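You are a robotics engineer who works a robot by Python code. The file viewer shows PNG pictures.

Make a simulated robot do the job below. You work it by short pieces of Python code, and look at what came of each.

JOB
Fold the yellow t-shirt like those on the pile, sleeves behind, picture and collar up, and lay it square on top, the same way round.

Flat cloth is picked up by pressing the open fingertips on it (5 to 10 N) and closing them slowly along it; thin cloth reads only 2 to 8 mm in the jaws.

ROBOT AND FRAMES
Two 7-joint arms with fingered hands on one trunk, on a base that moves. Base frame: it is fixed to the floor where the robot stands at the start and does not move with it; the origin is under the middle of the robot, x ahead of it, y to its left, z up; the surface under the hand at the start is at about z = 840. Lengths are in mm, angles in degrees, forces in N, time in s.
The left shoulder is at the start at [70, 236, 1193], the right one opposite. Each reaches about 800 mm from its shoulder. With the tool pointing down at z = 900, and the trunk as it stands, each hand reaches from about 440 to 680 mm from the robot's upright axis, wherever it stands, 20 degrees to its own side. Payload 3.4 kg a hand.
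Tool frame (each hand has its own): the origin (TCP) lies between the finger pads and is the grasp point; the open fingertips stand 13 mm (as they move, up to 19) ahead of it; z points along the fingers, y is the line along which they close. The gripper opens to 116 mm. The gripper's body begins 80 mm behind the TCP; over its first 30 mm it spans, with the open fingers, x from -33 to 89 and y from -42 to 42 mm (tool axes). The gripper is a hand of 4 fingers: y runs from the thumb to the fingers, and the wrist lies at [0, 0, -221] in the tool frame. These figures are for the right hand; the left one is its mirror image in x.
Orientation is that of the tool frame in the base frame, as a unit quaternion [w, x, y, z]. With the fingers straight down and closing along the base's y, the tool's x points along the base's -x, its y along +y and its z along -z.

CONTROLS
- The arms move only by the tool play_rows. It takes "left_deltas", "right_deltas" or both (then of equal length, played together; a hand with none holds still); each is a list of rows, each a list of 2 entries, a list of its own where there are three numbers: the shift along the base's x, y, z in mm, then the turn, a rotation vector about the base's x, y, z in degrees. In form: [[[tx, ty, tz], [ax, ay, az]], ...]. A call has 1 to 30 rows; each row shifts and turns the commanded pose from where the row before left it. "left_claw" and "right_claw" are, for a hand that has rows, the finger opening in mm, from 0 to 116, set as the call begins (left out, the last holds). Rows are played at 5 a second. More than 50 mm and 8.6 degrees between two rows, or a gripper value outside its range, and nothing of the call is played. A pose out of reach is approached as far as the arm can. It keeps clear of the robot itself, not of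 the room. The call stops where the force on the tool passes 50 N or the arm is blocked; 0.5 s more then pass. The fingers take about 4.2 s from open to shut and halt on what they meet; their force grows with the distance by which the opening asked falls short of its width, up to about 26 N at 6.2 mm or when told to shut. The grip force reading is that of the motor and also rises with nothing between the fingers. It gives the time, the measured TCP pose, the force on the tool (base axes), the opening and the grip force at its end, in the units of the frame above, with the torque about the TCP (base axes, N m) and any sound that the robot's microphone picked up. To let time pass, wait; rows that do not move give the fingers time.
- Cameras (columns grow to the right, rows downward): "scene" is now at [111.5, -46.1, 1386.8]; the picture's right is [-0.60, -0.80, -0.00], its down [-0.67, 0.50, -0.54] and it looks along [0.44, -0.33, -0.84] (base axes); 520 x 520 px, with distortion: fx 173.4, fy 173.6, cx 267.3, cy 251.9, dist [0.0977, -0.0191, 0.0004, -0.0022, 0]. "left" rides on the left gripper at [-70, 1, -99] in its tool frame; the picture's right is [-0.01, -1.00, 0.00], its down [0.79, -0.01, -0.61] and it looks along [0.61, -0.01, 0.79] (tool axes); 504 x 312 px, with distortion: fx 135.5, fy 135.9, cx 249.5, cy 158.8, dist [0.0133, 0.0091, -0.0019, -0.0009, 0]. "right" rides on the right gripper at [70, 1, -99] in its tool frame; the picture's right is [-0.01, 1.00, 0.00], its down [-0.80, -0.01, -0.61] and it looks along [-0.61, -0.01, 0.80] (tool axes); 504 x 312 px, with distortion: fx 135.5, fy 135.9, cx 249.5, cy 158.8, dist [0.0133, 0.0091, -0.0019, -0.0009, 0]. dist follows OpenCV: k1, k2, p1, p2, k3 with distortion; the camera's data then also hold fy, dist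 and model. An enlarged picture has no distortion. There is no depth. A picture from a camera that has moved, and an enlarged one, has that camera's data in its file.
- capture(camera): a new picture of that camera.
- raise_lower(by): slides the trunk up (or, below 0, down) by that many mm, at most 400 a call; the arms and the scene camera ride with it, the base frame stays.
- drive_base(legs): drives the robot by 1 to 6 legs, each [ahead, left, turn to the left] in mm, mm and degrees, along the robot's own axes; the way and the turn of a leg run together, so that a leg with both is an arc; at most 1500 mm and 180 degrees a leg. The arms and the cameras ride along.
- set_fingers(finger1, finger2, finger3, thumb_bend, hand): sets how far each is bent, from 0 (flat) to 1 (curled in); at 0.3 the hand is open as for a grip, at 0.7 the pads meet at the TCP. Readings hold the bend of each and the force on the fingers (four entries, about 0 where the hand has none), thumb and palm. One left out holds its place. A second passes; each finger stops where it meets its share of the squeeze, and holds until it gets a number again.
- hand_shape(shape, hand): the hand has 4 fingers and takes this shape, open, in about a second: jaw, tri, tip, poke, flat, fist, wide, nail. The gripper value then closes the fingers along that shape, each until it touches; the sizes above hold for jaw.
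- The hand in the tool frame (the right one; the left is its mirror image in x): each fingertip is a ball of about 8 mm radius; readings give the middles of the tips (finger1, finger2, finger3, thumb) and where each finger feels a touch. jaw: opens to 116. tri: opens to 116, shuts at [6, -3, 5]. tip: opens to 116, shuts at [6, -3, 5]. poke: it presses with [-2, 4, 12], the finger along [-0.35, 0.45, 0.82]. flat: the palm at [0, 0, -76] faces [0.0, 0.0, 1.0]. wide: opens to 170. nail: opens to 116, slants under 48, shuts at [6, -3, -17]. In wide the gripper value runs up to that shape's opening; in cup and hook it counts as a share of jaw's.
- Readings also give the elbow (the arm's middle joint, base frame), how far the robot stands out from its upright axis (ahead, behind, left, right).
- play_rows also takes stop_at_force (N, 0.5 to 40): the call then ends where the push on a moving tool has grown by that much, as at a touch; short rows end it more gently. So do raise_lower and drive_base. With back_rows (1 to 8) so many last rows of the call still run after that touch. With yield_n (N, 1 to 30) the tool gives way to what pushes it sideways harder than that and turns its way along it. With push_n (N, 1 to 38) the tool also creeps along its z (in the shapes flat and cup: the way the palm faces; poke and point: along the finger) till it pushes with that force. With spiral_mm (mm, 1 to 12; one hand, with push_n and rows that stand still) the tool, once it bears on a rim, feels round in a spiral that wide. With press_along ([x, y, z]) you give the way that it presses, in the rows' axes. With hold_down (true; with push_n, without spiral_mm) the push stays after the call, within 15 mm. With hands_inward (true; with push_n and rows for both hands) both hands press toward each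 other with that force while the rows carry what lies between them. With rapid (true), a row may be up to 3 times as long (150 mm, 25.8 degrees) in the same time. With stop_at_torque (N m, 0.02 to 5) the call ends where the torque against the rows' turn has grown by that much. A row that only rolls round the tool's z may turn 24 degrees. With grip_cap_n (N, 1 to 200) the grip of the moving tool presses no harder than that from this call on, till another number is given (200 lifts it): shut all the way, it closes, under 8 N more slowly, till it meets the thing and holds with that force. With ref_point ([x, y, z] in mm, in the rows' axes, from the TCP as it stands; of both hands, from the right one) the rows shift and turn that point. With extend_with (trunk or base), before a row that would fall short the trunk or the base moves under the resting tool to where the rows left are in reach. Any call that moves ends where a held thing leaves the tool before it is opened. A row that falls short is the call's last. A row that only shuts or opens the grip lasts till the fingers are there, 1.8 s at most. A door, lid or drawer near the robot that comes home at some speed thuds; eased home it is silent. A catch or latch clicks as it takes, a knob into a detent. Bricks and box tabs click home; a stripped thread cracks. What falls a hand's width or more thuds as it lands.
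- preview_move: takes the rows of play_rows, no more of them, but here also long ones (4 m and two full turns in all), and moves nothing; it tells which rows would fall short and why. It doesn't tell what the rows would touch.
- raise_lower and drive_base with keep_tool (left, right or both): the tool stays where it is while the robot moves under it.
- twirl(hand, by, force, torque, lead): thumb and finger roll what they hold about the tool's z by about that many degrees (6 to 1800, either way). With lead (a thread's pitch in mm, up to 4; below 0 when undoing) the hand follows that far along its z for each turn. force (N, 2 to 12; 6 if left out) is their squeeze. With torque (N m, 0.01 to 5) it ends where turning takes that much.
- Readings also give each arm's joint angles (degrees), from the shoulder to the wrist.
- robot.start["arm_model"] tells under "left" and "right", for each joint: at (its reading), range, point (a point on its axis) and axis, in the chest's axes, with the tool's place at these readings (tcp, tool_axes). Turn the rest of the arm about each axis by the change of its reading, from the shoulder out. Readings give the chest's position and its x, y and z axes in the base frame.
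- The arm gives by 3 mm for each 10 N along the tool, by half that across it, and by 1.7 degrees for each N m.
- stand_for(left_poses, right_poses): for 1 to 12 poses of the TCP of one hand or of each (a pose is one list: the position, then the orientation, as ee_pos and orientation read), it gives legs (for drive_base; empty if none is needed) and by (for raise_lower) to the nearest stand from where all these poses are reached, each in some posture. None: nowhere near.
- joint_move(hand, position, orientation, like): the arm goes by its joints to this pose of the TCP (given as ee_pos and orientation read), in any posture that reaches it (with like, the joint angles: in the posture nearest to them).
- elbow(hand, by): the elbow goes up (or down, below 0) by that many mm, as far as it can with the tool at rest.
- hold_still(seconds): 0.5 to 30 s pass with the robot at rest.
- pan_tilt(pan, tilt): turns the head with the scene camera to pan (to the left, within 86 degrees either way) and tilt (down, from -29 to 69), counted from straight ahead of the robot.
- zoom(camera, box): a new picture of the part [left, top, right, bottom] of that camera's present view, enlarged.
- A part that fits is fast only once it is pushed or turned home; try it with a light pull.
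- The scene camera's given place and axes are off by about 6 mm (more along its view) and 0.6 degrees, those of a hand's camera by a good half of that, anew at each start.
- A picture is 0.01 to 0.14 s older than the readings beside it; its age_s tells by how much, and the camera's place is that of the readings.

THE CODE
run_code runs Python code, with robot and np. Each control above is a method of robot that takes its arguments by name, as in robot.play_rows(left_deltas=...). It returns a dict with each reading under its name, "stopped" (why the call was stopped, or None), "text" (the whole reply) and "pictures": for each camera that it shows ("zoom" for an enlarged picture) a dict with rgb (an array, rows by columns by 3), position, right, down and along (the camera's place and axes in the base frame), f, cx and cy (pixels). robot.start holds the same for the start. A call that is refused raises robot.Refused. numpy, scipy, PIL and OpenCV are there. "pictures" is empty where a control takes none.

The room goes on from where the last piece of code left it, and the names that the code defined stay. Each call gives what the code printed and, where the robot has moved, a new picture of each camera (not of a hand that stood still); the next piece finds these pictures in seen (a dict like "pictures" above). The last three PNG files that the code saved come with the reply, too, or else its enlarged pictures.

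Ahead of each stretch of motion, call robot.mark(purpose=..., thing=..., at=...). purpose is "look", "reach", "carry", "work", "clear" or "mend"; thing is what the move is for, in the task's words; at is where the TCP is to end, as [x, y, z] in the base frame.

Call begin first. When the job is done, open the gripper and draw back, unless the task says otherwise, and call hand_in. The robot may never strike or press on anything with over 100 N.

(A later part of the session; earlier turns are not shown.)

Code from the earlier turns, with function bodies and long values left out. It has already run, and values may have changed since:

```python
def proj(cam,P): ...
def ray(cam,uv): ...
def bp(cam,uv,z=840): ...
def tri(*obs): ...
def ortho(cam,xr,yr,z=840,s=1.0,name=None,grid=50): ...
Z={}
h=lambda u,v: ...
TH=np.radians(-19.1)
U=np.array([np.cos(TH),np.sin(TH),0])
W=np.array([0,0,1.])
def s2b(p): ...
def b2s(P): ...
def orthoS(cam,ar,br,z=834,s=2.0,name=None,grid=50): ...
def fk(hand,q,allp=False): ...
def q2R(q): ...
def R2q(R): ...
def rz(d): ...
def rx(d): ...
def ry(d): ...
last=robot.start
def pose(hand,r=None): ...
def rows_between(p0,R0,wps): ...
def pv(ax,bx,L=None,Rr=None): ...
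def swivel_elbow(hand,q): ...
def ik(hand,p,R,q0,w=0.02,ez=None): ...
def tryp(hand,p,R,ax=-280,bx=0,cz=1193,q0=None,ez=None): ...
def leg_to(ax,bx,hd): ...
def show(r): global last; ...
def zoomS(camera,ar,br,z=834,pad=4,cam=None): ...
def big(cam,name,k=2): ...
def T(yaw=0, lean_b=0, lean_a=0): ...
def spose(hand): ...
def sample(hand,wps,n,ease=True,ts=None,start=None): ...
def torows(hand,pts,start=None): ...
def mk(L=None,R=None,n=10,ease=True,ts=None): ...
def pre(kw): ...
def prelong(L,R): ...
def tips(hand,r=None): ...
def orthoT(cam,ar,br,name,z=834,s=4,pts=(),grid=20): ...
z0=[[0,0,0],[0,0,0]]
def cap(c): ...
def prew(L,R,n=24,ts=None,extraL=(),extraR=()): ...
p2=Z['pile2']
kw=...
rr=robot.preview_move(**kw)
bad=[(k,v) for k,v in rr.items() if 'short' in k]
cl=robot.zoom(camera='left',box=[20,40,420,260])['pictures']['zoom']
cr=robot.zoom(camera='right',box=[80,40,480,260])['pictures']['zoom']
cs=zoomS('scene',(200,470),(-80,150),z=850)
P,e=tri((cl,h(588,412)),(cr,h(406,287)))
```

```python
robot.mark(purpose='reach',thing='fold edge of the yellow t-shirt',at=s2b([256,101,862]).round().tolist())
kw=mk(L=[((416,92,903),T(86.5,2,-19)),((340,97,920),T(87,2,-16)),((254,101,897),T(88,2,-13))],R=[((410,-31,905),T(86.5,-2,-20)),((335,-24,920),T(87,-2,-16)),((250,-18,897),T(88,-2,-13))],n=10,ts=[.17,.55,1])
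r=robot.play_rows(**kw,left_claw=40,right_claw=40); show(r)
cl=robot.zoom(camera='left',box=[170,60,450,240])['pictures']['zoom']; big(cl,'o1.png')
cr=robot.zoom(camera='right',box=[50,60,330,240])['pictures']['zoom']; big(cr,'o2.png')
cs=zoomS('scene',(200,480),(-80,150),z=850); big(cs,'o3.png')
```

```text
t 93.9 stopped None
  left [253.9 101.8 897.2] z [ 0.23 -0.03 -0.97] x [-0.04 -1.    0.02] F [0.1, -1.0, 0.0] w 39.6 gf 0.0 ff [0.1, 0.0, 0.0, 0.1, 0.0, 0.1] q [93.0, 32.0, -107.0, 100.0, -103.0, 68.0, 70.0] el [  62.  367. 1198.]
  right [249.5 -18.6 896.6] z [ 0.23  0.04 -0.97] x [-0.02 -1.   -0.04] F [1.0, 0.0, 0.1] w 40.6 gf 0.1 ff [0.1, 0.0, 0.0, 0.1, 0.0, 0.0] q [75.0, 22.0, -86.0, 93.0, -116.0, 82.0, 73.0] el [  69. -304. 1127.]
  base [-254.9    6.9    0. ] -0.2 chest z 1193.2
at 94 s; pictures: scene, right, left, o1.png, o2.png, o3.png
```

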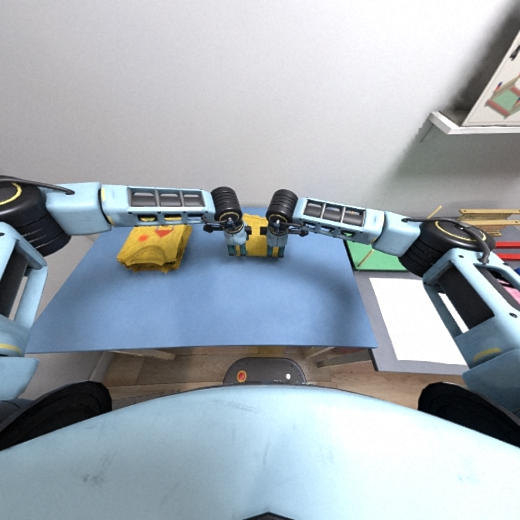

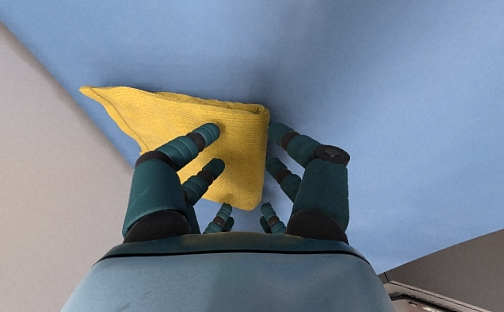

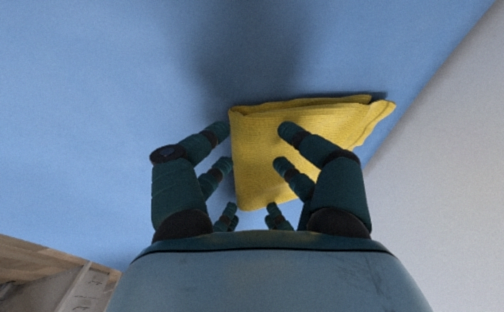

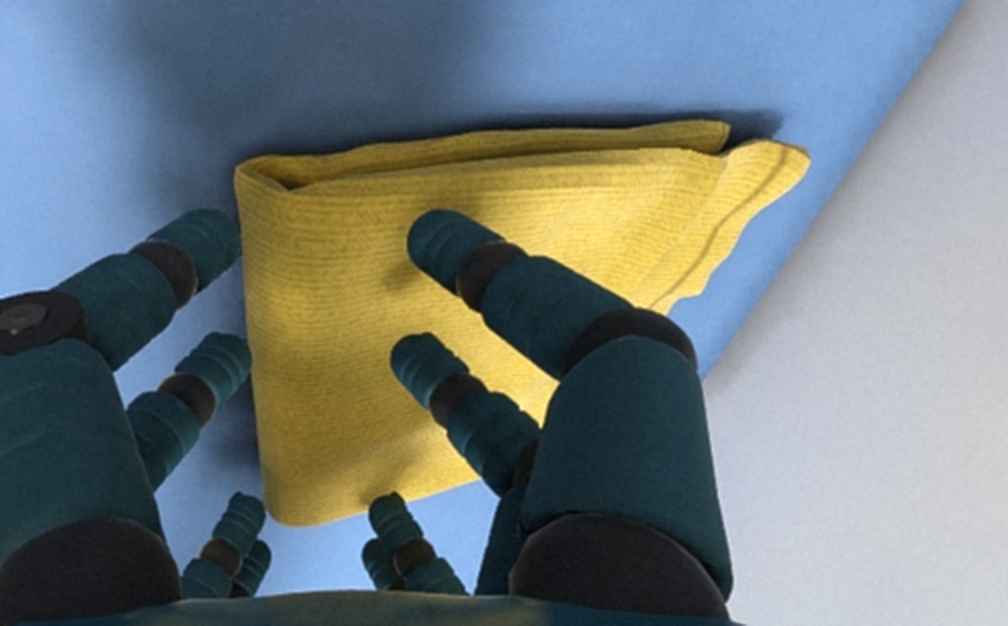

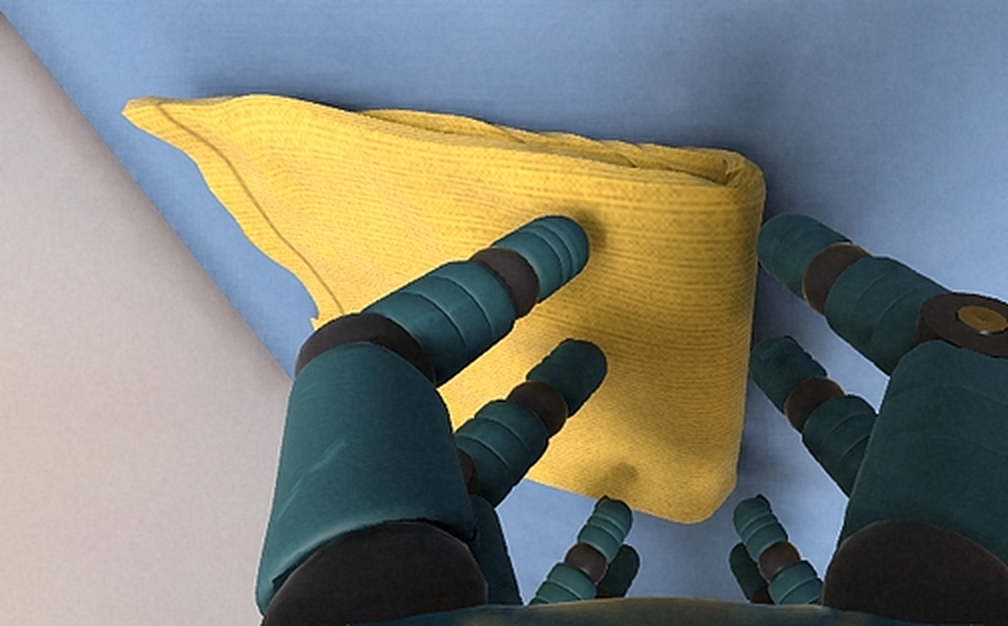

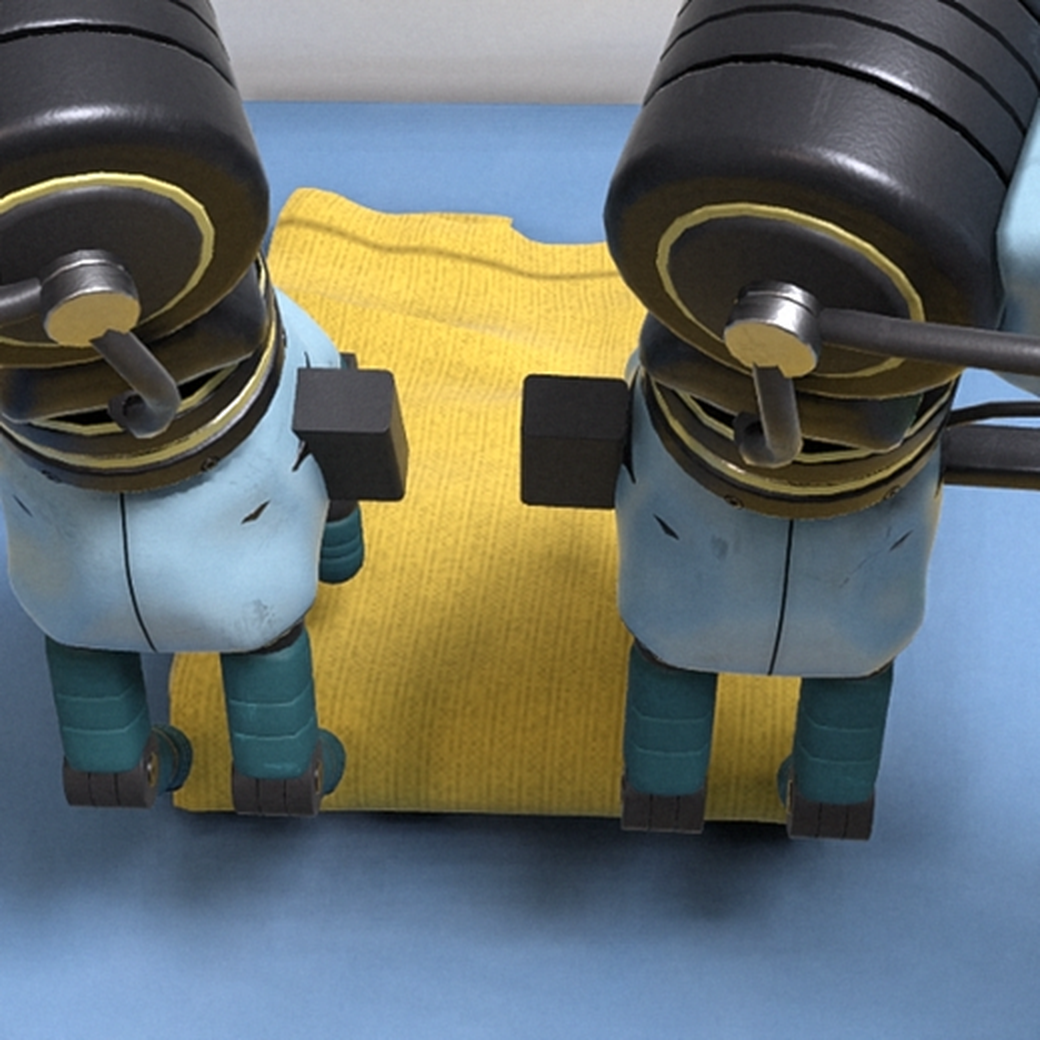

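```python
orthoS(cs,(200,490),(-80,150),z=850,s=3.5,name='o1.png',grid=20)
for z in (845,850,855,860,865):
    print(z,'L outer',b2s(bp(cl,[h(235,170),h(246,300),h(258,470)],z)).round()[:,:2].tolist(),'R outer',b2s(bp(cr,[h(766,185),h(752,320),h(737,470)],z)).round()[:,:2].tolist())
    print('   L hem',b2s(bp(cl,[h(809,155),h(735,240),h(700,295)],z)).round()[:,:2].tolist(),'Lsh',b2s(bp(cl,[h(729,124)],z)).round()[:,:2].tolist(),'R hem',b2s(bp(cr,[h(123,110),h(200,175),h(300,280)],z)).round()[:,:2].tolist())
print('flap corner',b2s(tri((cl,h(703,294)),(cr,h(309,319)))[0]).round(), b2s(tri((cl,h(703,294)),(cs,h(512,217)))[0]).round())
print('hem corner L',b2s(tri((cl,h(805,152)),(cs,h(300,188)))[0]).round())
print(tips('left').round(),tips('right').round())
big(robot.zoom(camera='left',box=[215,85,305,135])['pictures']['zoom'],'o2.png')
big(robot.zoom(camera='right',box=[195,85,285,135])['pictures']['zoom'],'o3.png')
```

```text
845 L outer [[244.0, 124.0], [242.0, 77.0], [236.0, -24.0]] R outer [[239.0, -35.0], [241.0, 18.0], [245.0, 113.0]]
   L hem [[476.0, 105.0], [463.0, 69.0], [461.0, 39.0]] Lsh [[427.0, 121.0]] R hem [[490.0, -53.0], [473.0, -28.0], [456.0, 22.0]]
850 L outer [[243.0, 126.0], [241.0, 80.0], [236.0, -17.0]] R outer [[238.0, -37.0], [241.0, 14.0], [245.0, 106.0]]
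   L hem [[468.0, 107.0], [455.0, 72.0], [453.0, 44.0]] Lsh [[420.0, 123.0]] R hem [[481.0, -54.0], [465.0, -30.0], [448.0, 18.0]]
855 L outer [[243.0, 128.0], [241.0, 84.0], [236.0, -10.0]] R outer [[238.0, -39.0], [240.0, 10.0], [244.0, 99.0]]
   L hem [[460.0, 110.0], [447.0, 76.0], [446.0, 49.0]] Lsh [[414.0, 125.0]] R hem [[472.0, -55.0], [456.0, -32.0], [440.0, 14.0]]
860 L outer [[243.0, 129.0], [241.0, 87.0], [236.0, -4.0]] R outer [[237.0, -40.0], [239.0, 6.0], [243.0, 92.0]]
   L hem [[451.0, 112.0], [440.0, 79.0], [438.0, 53.0]] Lsh [[407.0, 127.0]] R hem [[463.0, -57.0], [448.0, -34.0], [432.0, 10.0]]
865 L outer [[242.0, 131.0], [241.0, 90.0], [236.0, 3.0]] R outer [[237.0, -42.0], [239.0, 3.0], [243.0, 85.0]]
   L hem [[443.0, 114.0], [432.0, 83.0], [430.0, 58.0]] Lsh [[400.0, 128.0]] R hem [[454.0, -58.0], [439.0, -37.0], [424.0, 6.0]]
flap corner [459.  42. 848.] [450.  45. 850.]
hem corner L [458. 110. 852.]
[[229. 122. 885.]
 [227.  84. 886.]
 [282.  81. 899.]
 [283. 120. 899.]] [[223. -37. 885.]
 [223.   2. 886.]
 [279.  -1. 900.]
 [278. -38. 897.]]
at 94 s; pictures: o1.png, o2.png, o3.png
```

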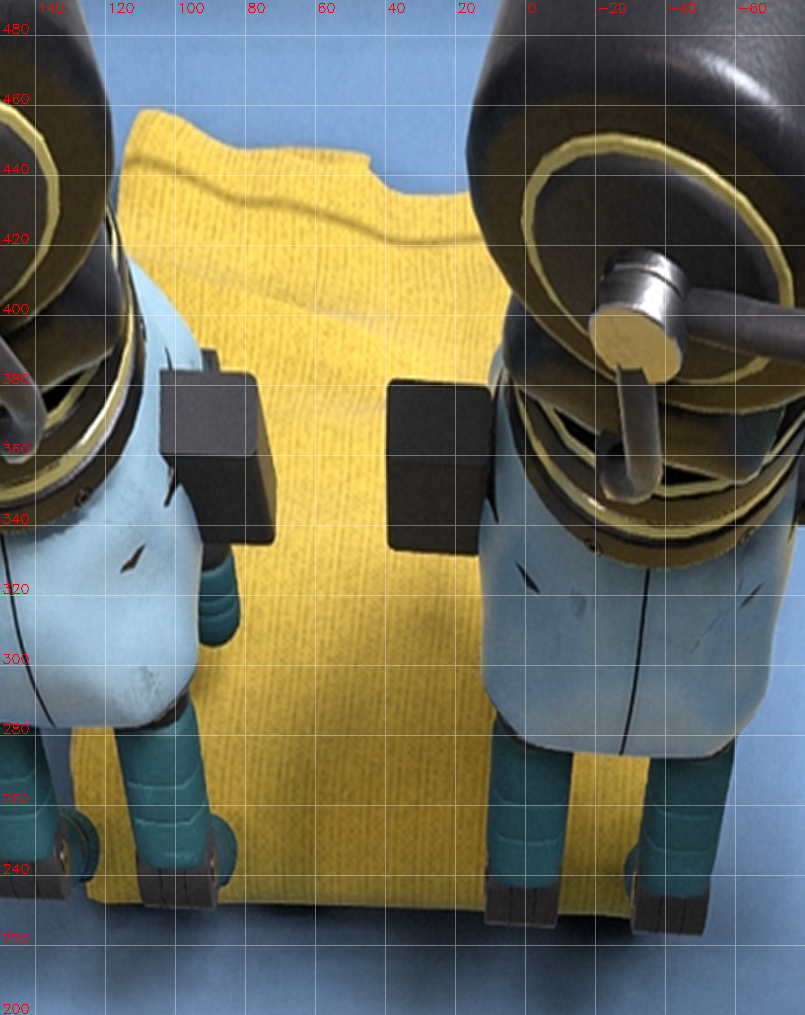

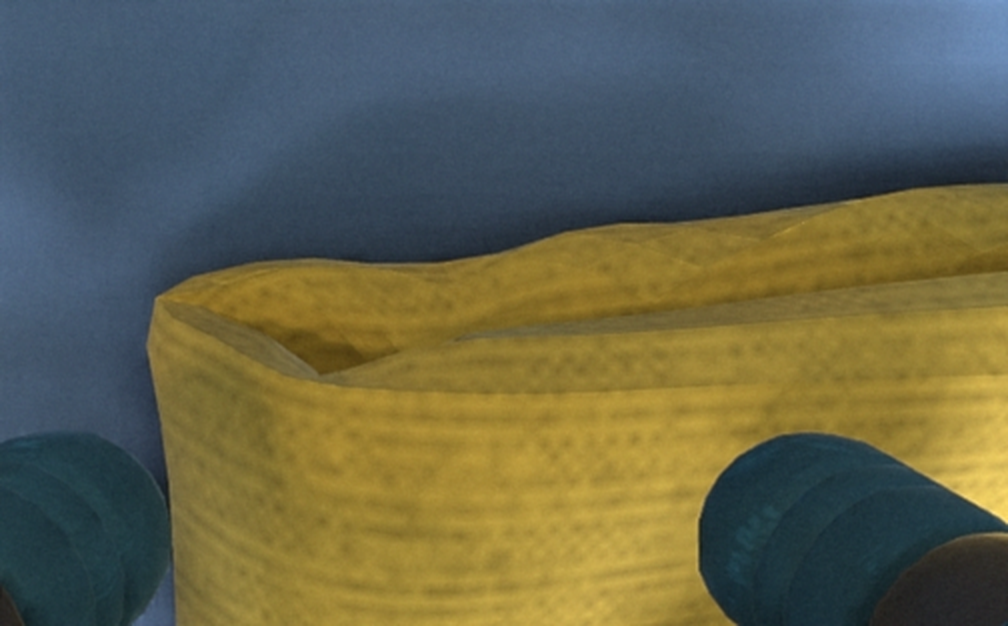

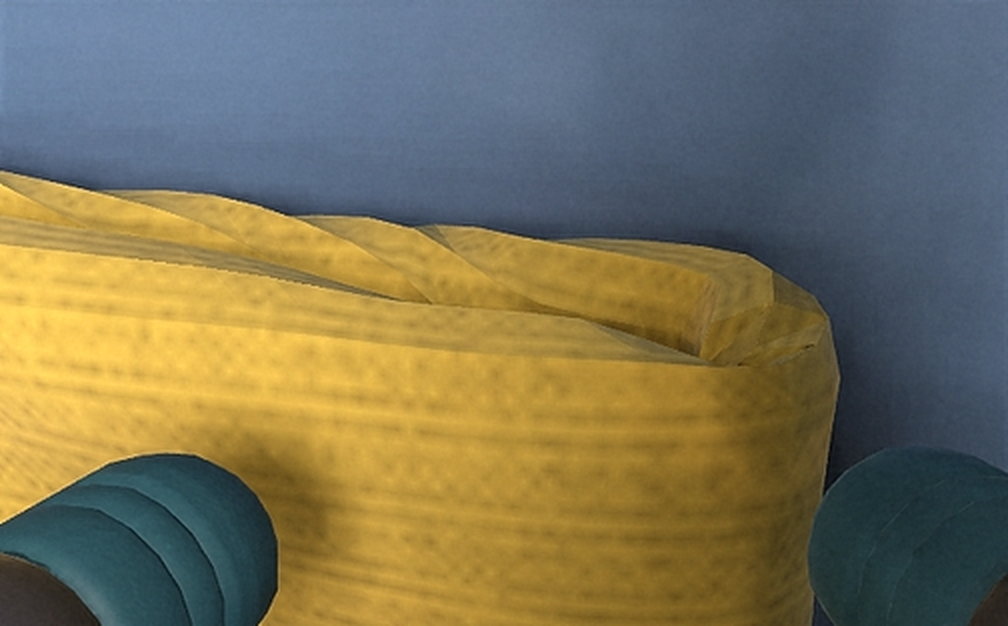

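```python
kw=mk(L=[((257,100,880),T(88,2,-13)),((260,99,862),T(88,2,-13))],R=[((252,-15,880),T(88,-2,-13)),((254.5,-13,862),T(88,-2,-13))],n=4)
r=robot.play_rows(**kw); show(r)
print(tips('left').round(),tips('right').round())
big(robot.zoom(camera='left',box=[190,80,330,200])['pictures']['zoom'],'o1.png')
big(robot.zoom(camera='right',box=[170,80,310,200])['pictures']['zoom'],'o2.png')
big(zoomS('scene',(200,330),(-70,150),z=850),'o3.png')
```

```text
t 95.3 stopped None
  left [260.   98.6 862.1] z [ 0.22 -0.04 -0.97] x [-0.04 -1.    0.03] F [0.5, 0.0, 0.7] w 39.6 gf 0.1 ff [0.0, 0.1, 0.1, 0.0, 0.0, 0.0] q [91.0, 30.0, -110.0, 96.0, -104.0, 64.0, 69.0] el [  67.  356. 1183.]
  right [254.4 -13.  862.2] z [ 0.23  0.03 -0.97] x [-0.02 -1.   -0.04] F [0.2, 0.4, 0.5] w 40.6 gf 0.1 ff [0.0, 0.1, 0.1, 0.0, 0.0, 0.1] q [73.0, 20.0, -88.0, 89.0, -118.0, 79.0, 73.0] el [  69. -293. 1111.]
  base [-254.9    6.9    0. ] -0.2 chest z 1189.3
[[235. 119. 850.]
 [233.  81. 852.]
 [288.  78. 863.]
 [289. 117. 863.]] [[228. -31. 851.]
 [228.   8. 852.]
 [284.   5. 866.]
 [283. -32. 863.]]
at 95 s; pictures: scene, right, left, o1.png, o2.png, o3.png
```

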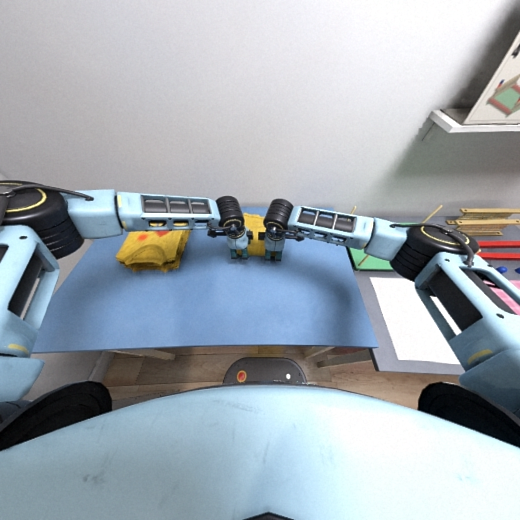

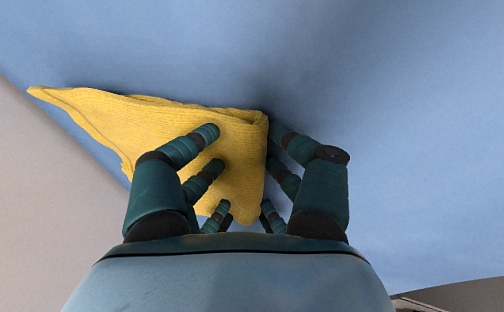

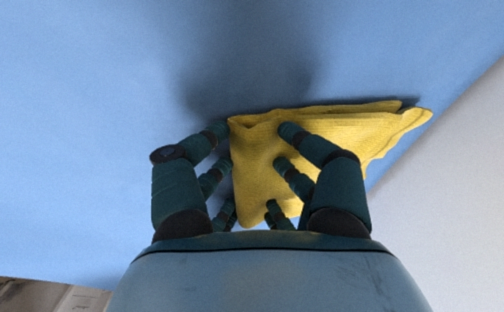

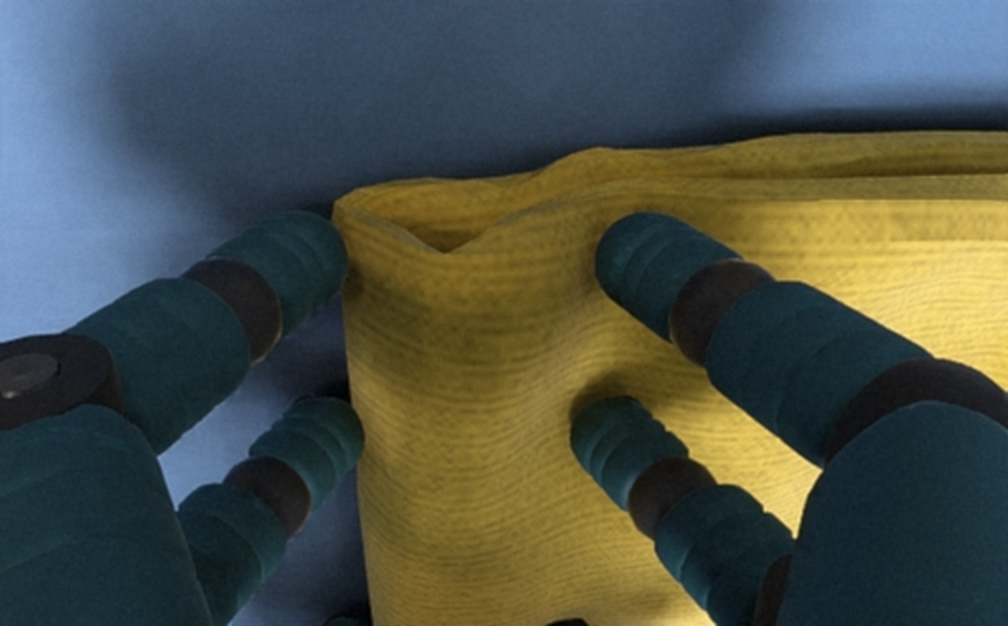

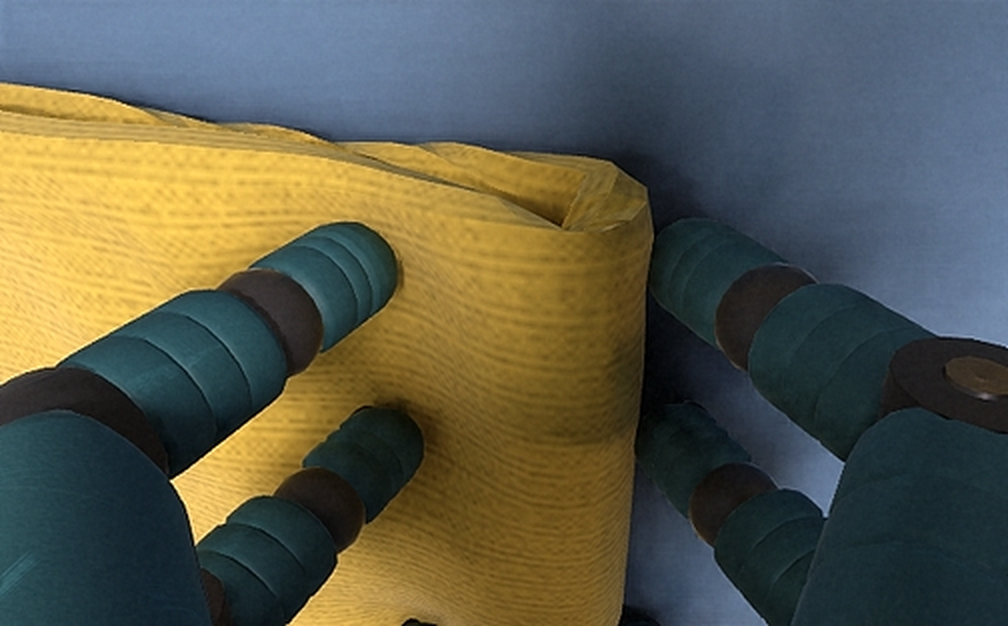

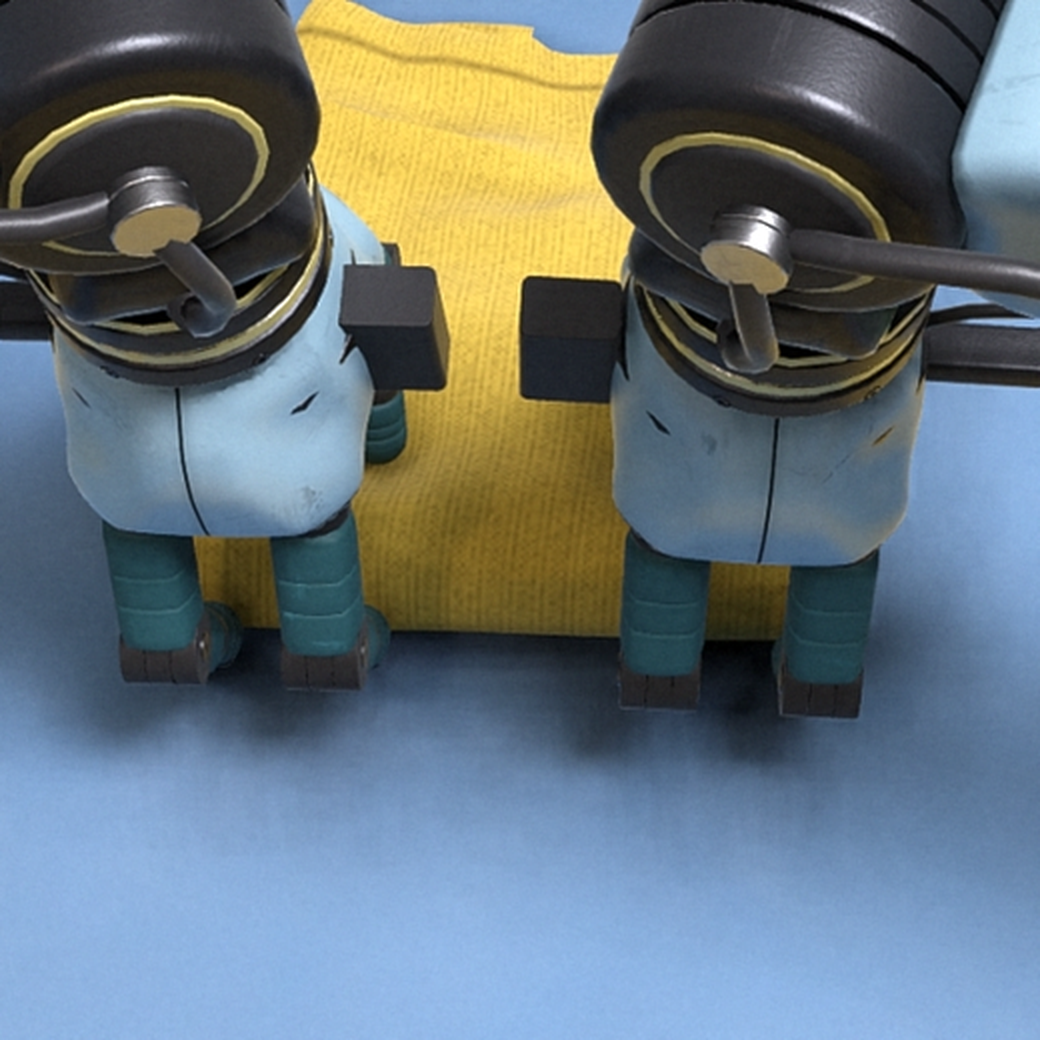

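```python
robot.mark(purpose='work',thing='pinch the fold edge of the yellow t-shirt',at=s2b([276,99,866]).round().tolist())
st=[(U*2.7+W*0.62).round(2).tolist(),[0,0,0]]
r=robot.play_rows(left_deltas=[st]*6+[z0]*3,right_deltas=[st]*6+[z0]*3,left_claw=0,right_claw=0); show(r)
print(r['left_fingertips'],r['right_fingertips'])
big(robot.zoom(camera='left',box=[190,80,330,200])['pictures']['zoom'],'o1.png')
big(robot.zoom(camera='right',box=[170,80,310,200])['pictures']['zoom'],'o2.png')
big(zoomS('scene',(220,480),(-70,150),z=850),'o3.png')
```

```text
t 97.6 stopped None
  left [276.   98.8 865.5] z [ 0.22 -0.04 -0.97] x [-0.04 -1.    0.03] F [-0.2, -1.0, 0.9] w 2.5 gf 25.9 ff [0.0, 0.0, 0.0, 0.0, 0.0, 0.1] q [90.0, 28.0, -109.0, 92.0, -102.0, 64.0, 66.0] el [  70.  351. 1182.]
  right [270.1 -12.8 866. ] z [ 0.23  0.03 -0.97] x [-0.02 -1.   -0.04] F [0.7, 1.4, 0.4] w 3.4 gf 26.1 ff [0.0, 0.1, 0.0, 0.1, 0.1, 0.0] q [73.0, 18.0, -88.0, 85.0, -117.0, 79.0, 70.0] el [  72. -287. 1113.]
  base [-254.9    6.9    0. ] -0.2 chest z 1189.3
[[-19.5, 8.8, 5.2], [19.1, 9.1, 5.0], [19.0, -9.6, 4.7], [-18.4, -10.2, 4.9]] [[18.7, 11.3, 5.5], [-18.6, 3.1, 4.9], [-19.0, -16.4, 3.9], [18.4, -9.7, 5.0]]
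at 99 s; pictures: scene, right, left, o1.png, o2.png, o3.png
```

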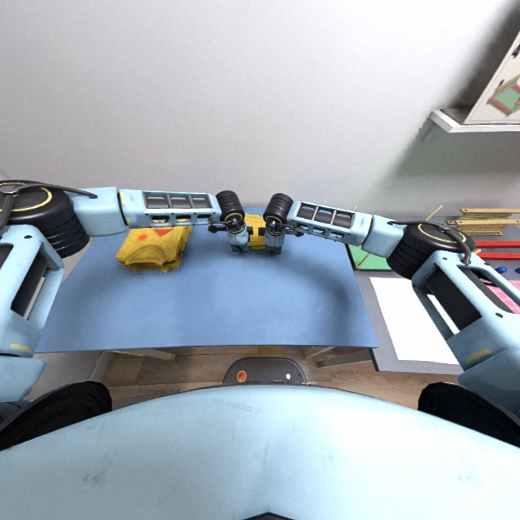

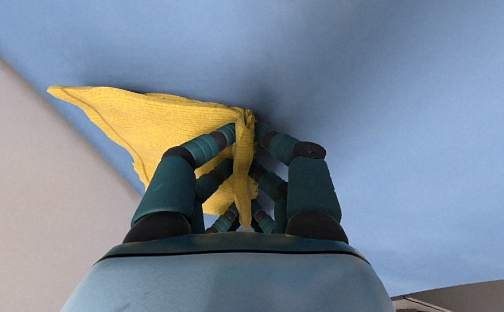

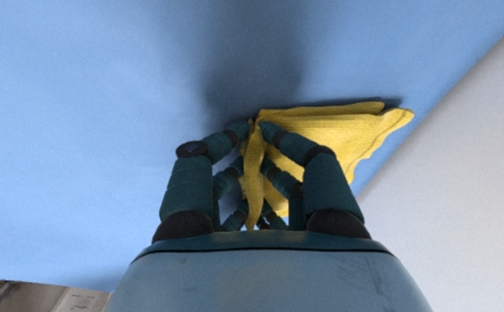

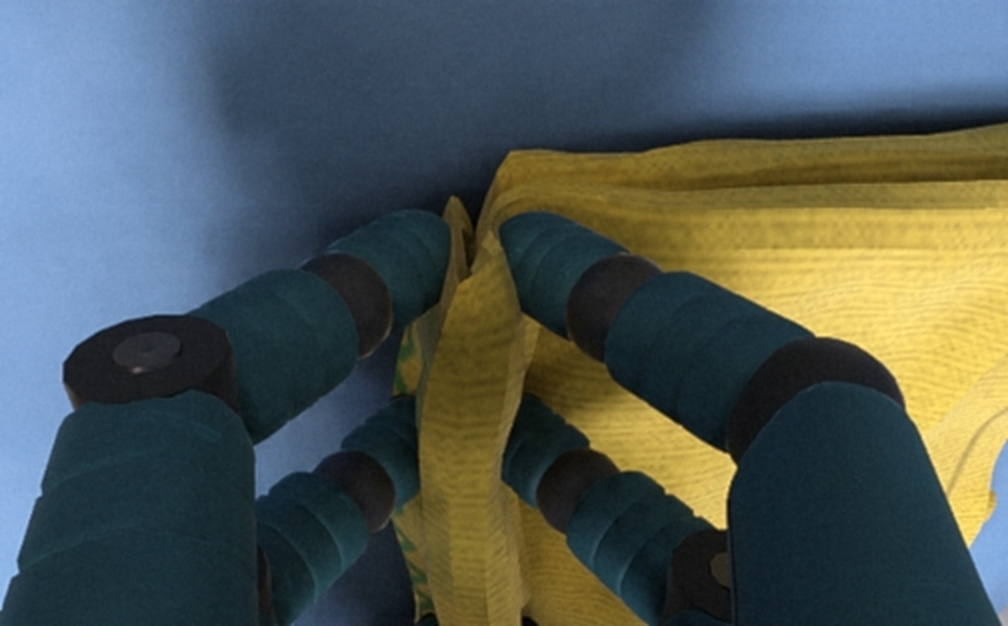

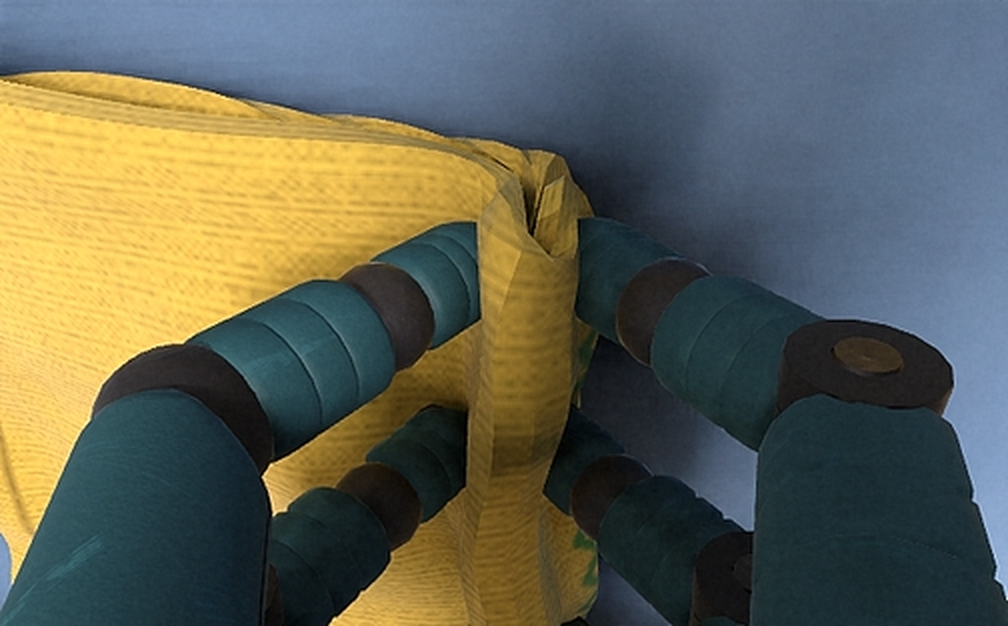

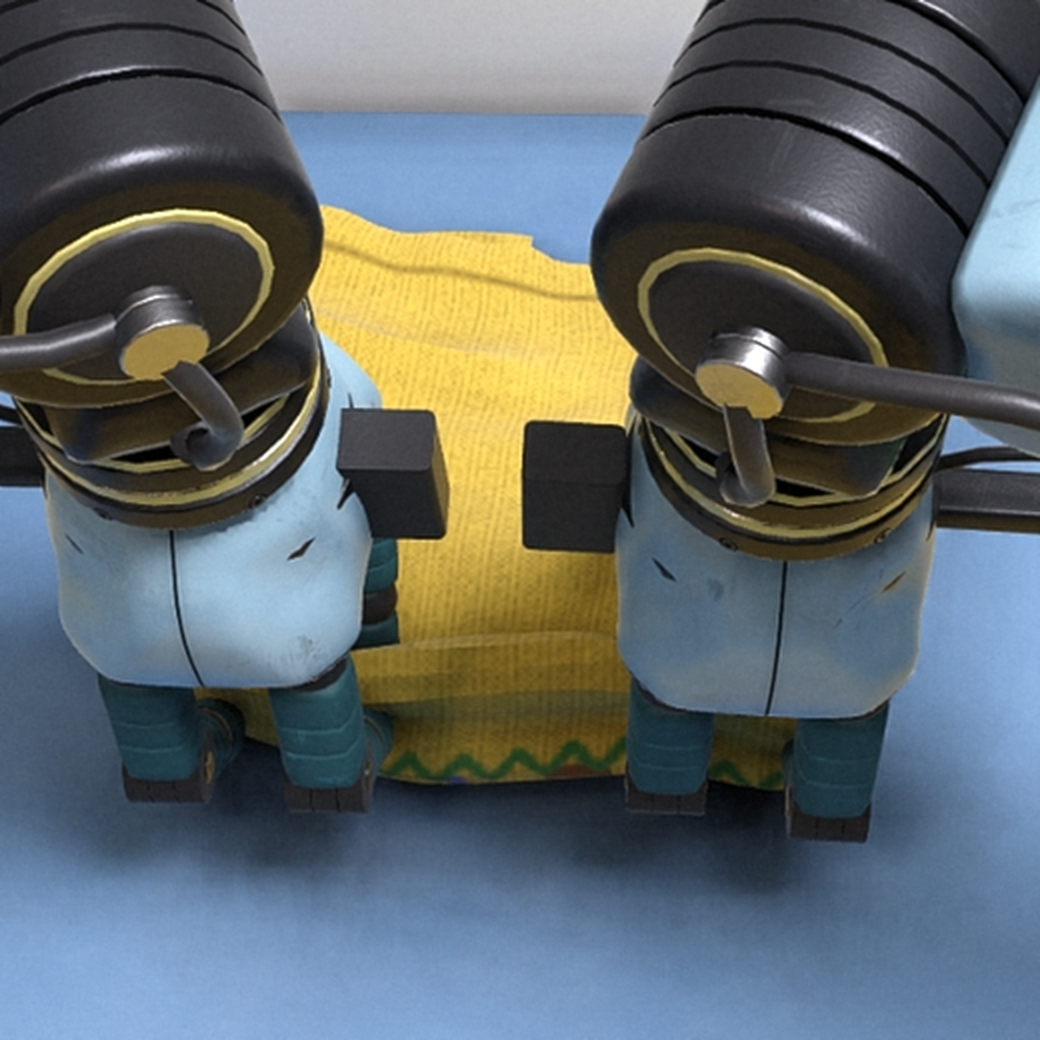

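```python
def base_s():
    x,y,h0=last['robot x, y, heading']; return b2s([x,y,0]),h0-np.degrees(TH)
def asif(stand,wps):
    c,hd=base_s(); Q=rz(hd-stand[2]); c2=np.array([stand[0],stand[1],0.])
    return [(c+Q@(np.array(p,float)-c2),Q@R) for p,R in wps]
HS=56
def pair(a,b,z,yaw=0,la=-13,hs=None):
    hs=hs or HS; Q=rz(yaw); c=np.array([a,b,z],float)
    return (c+Q@[0,hs,0],Q@T(90,2,la)),(c+Q@[0,-hs,0],Q@T(90,-2,la))
def split(prs): return [p[0] for p in prs],[p[1] for p in prs]
for stand in [(-150,220,20),(-170,220,20),(-130,225,18)]:
    lay=[pair(185,408,1135,0,-13),pair(195,408,1085,0,-13),pair(290,408,1010,0,-13),pair(370,408,935,0,-13),pair(392,408,918,0,-13),pair(430,408,925,0,-18)]
    L,R=split(lay); L=asif(stand,L); R=asif(stand,R)
    l0,r0=pair(290,45,990,-8)
    La=sample('left',[l0,L[0]],14,False); Ra=sample('right',[r0,R[0]],14,False)
    print(stand,L[0][0].round(),R[0][0].round(),end=' '); prelong(La+L[1:],Ra+R[1:])
```

```text
(-150, 220, 20) [ 144.  120. 1135.] [ 105.   15. 1135.] ok
(-170, 220, 20) [ 163.  113. 1135.] [ 124.    8. 1135.] ok
(-130, 225, 18) [ 119.  136. 1135.] [  84.   29. 1135.] ok
at 101 s; pictures: scene
```

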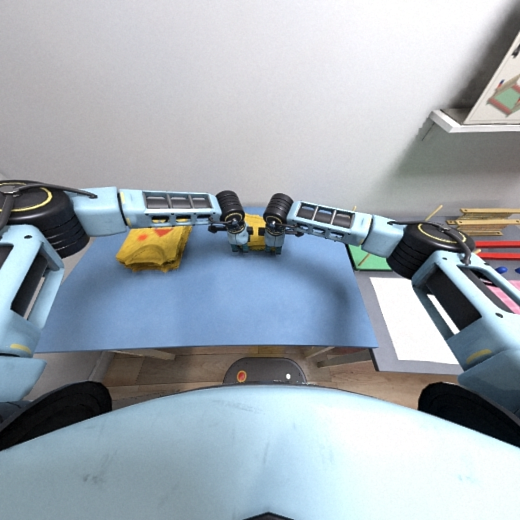

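```python
stand=(-160,220,20)
L,R=split([pair(175,408,1135,0,-13)]); L=asif(stand,L); R=asif(stand,R)
l0,r0=pair(290,43,930,-3); l1,r1=pair(275,45,1030,-7); l2,r2=pair(205,54,1108,-14)
kw=mk(L=[l0,l1,l2,L[0]],R=[r0,r1,r2,R[0]],n=20,ts=[.19,.47,.77,1])
rr=robot.preview_move(**kw); bad=[(k,v) for k,v in rr.items() if 'short' in k]; print(bad)
if not bad:
    robot.mark(purpose='carry',thing='folded yellow t-shirt',at=s2b([392,464,918]).round().tolist())
    r=robot.play_rows(**kw); show(r)
    big(robot.zoom(camera='scene',box=[170,150,330,310])['pictures']['zoom'],'o1.png')
    big(robot.zoom(camera='left',box=[170,40,330,200])['pictures']['zoom'],'o2.png')
    big(robot.zoom(camera='right',box=[170,40,330,200])['pictures']['zoom'],'o3.png')
```

```text
[]
t 105.7 stopped None
  left [ 144.3  120.6 1134.8] z [ 0.2  -0.11 -0.97] x [-0.34 -0.94  0.03] F [-0.2, -0.8, -0.5] w 2.6 gf 26.5 ff [0.0, 0.0, 0.0, 0.0, 0.0, 0.1] q [116.0, 47.0, -87.0, 120.0, -73.0, 91.0, 56.0] el [1.000e+00 4.260e+02 1.287e+03]
  right [ 105.    15.6 1135. ] z [ 0.22 -0.05 -0.97] x [-0.34 -0.94 -0.03] F [2.0, 1.4, -0.7] w 3.4 gf 26.4 ff [0.1, 0.0, 0.1, 0.1, 0.0, 0.1] q [115.0, 16.0, -82.0, 109.0, -75.0, 99.0, 114.0] el [  58. -277. 1309.]
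  base [-254.9    6.9    0. ] -0.2 chest z 1192.9
at 107 s; pictures: scene, right, left, o1.png, o2.png, o3.png
```

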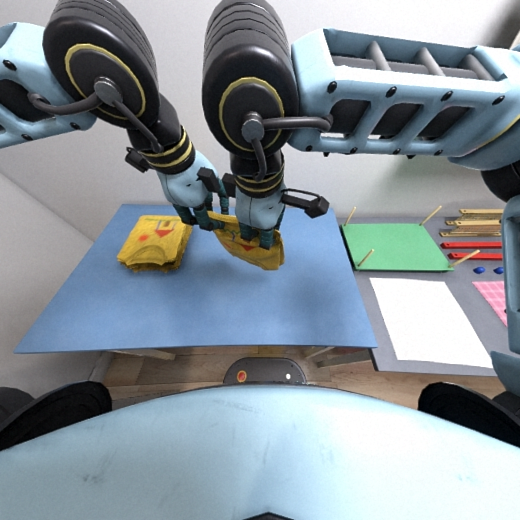

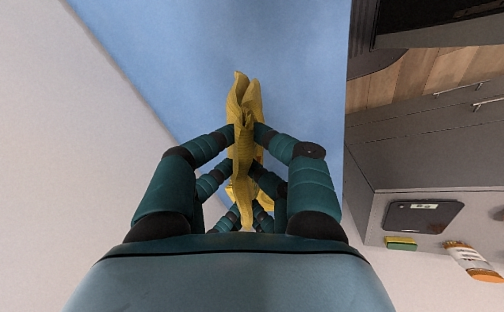

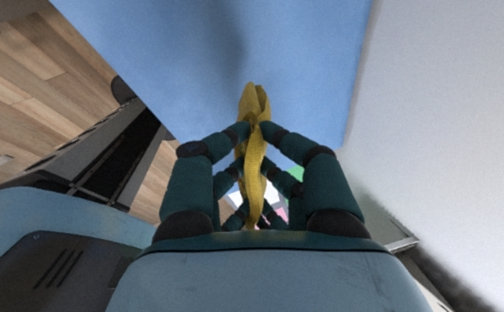

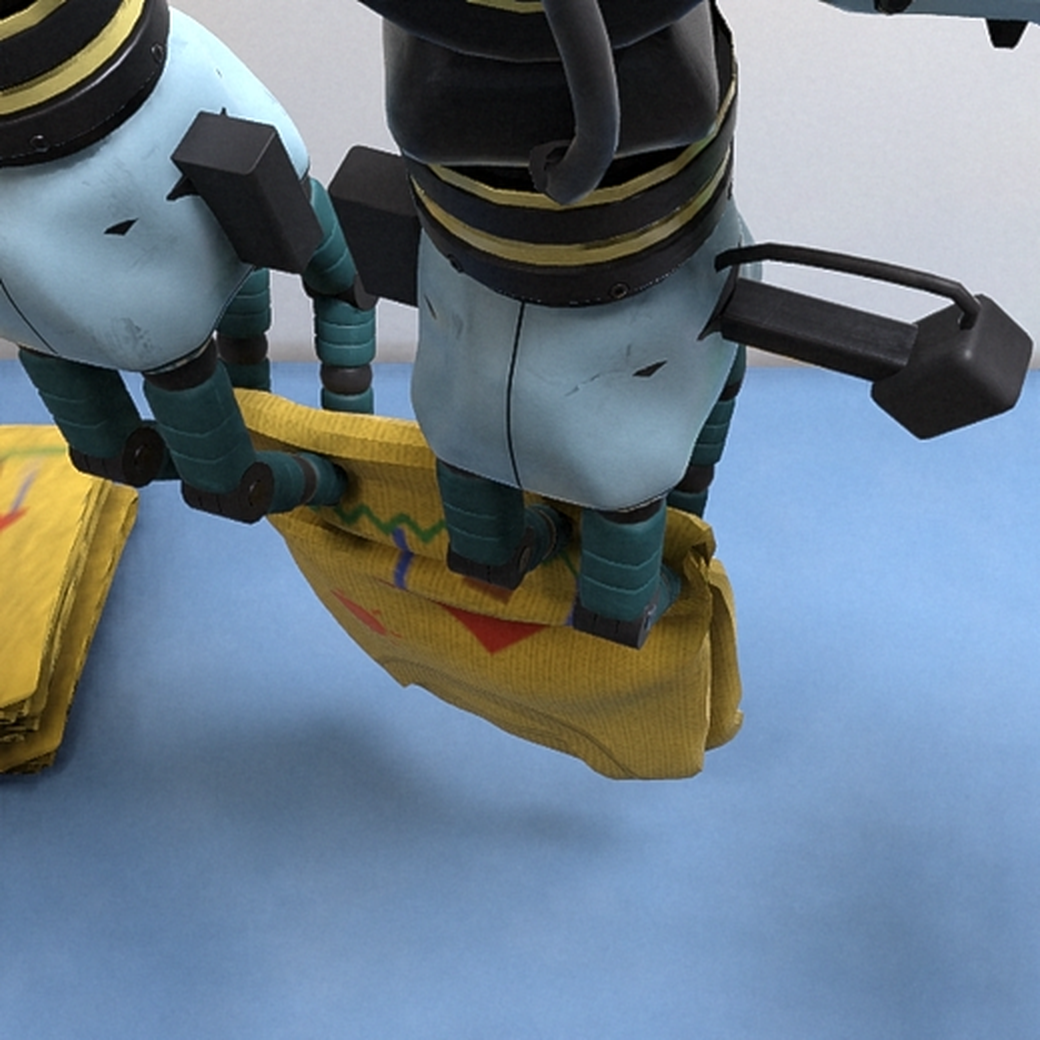

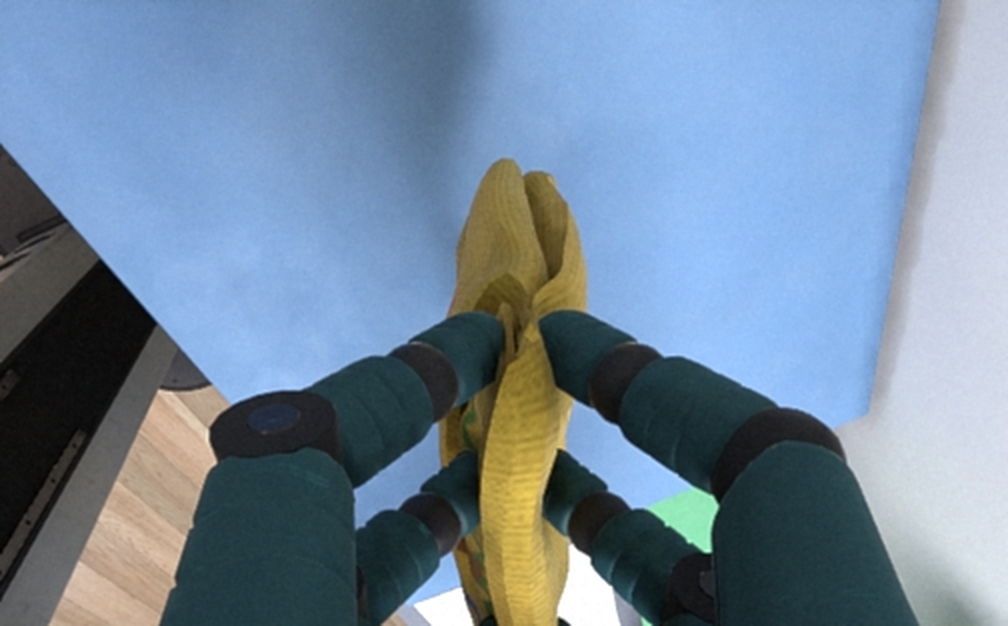

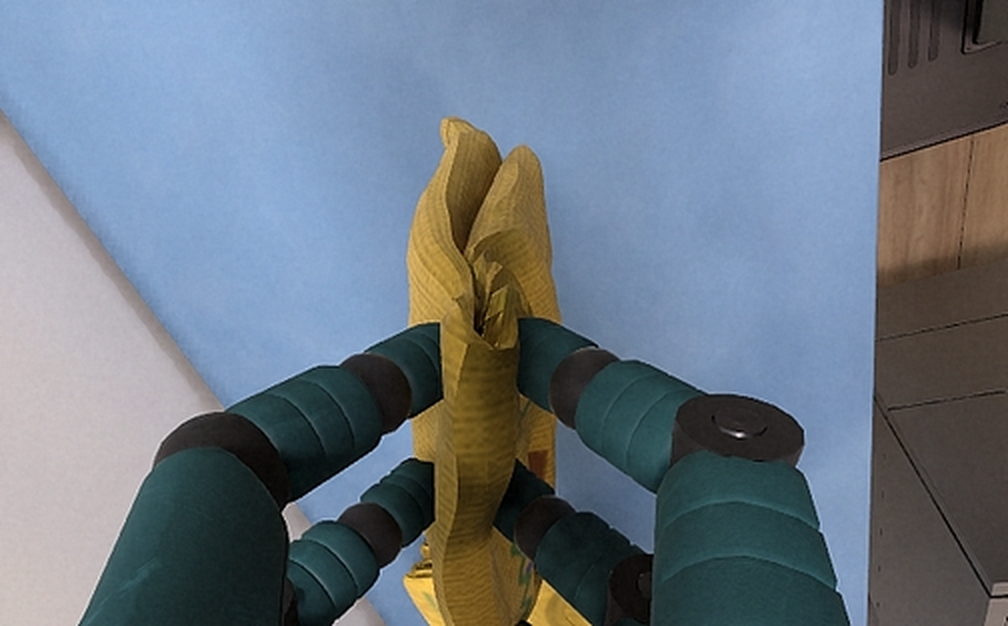

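```python
cs=robot.zoom(camera='scene',box=[205,200,295,290])['pictures']['zoom']; big(cs,'o1.png')
cr=robot.zoom(camera='right',box=[210,60,290,140])['pictures']['zoom']; big(cr,'o2.png')
cl=robot.zoom(camera='left',box=[210,70,290,140])['pictures']['zoom']; big(cl,'o3.png')
```

```text
at 111 s; pictures: o1.png, o2.png, o3.png
```

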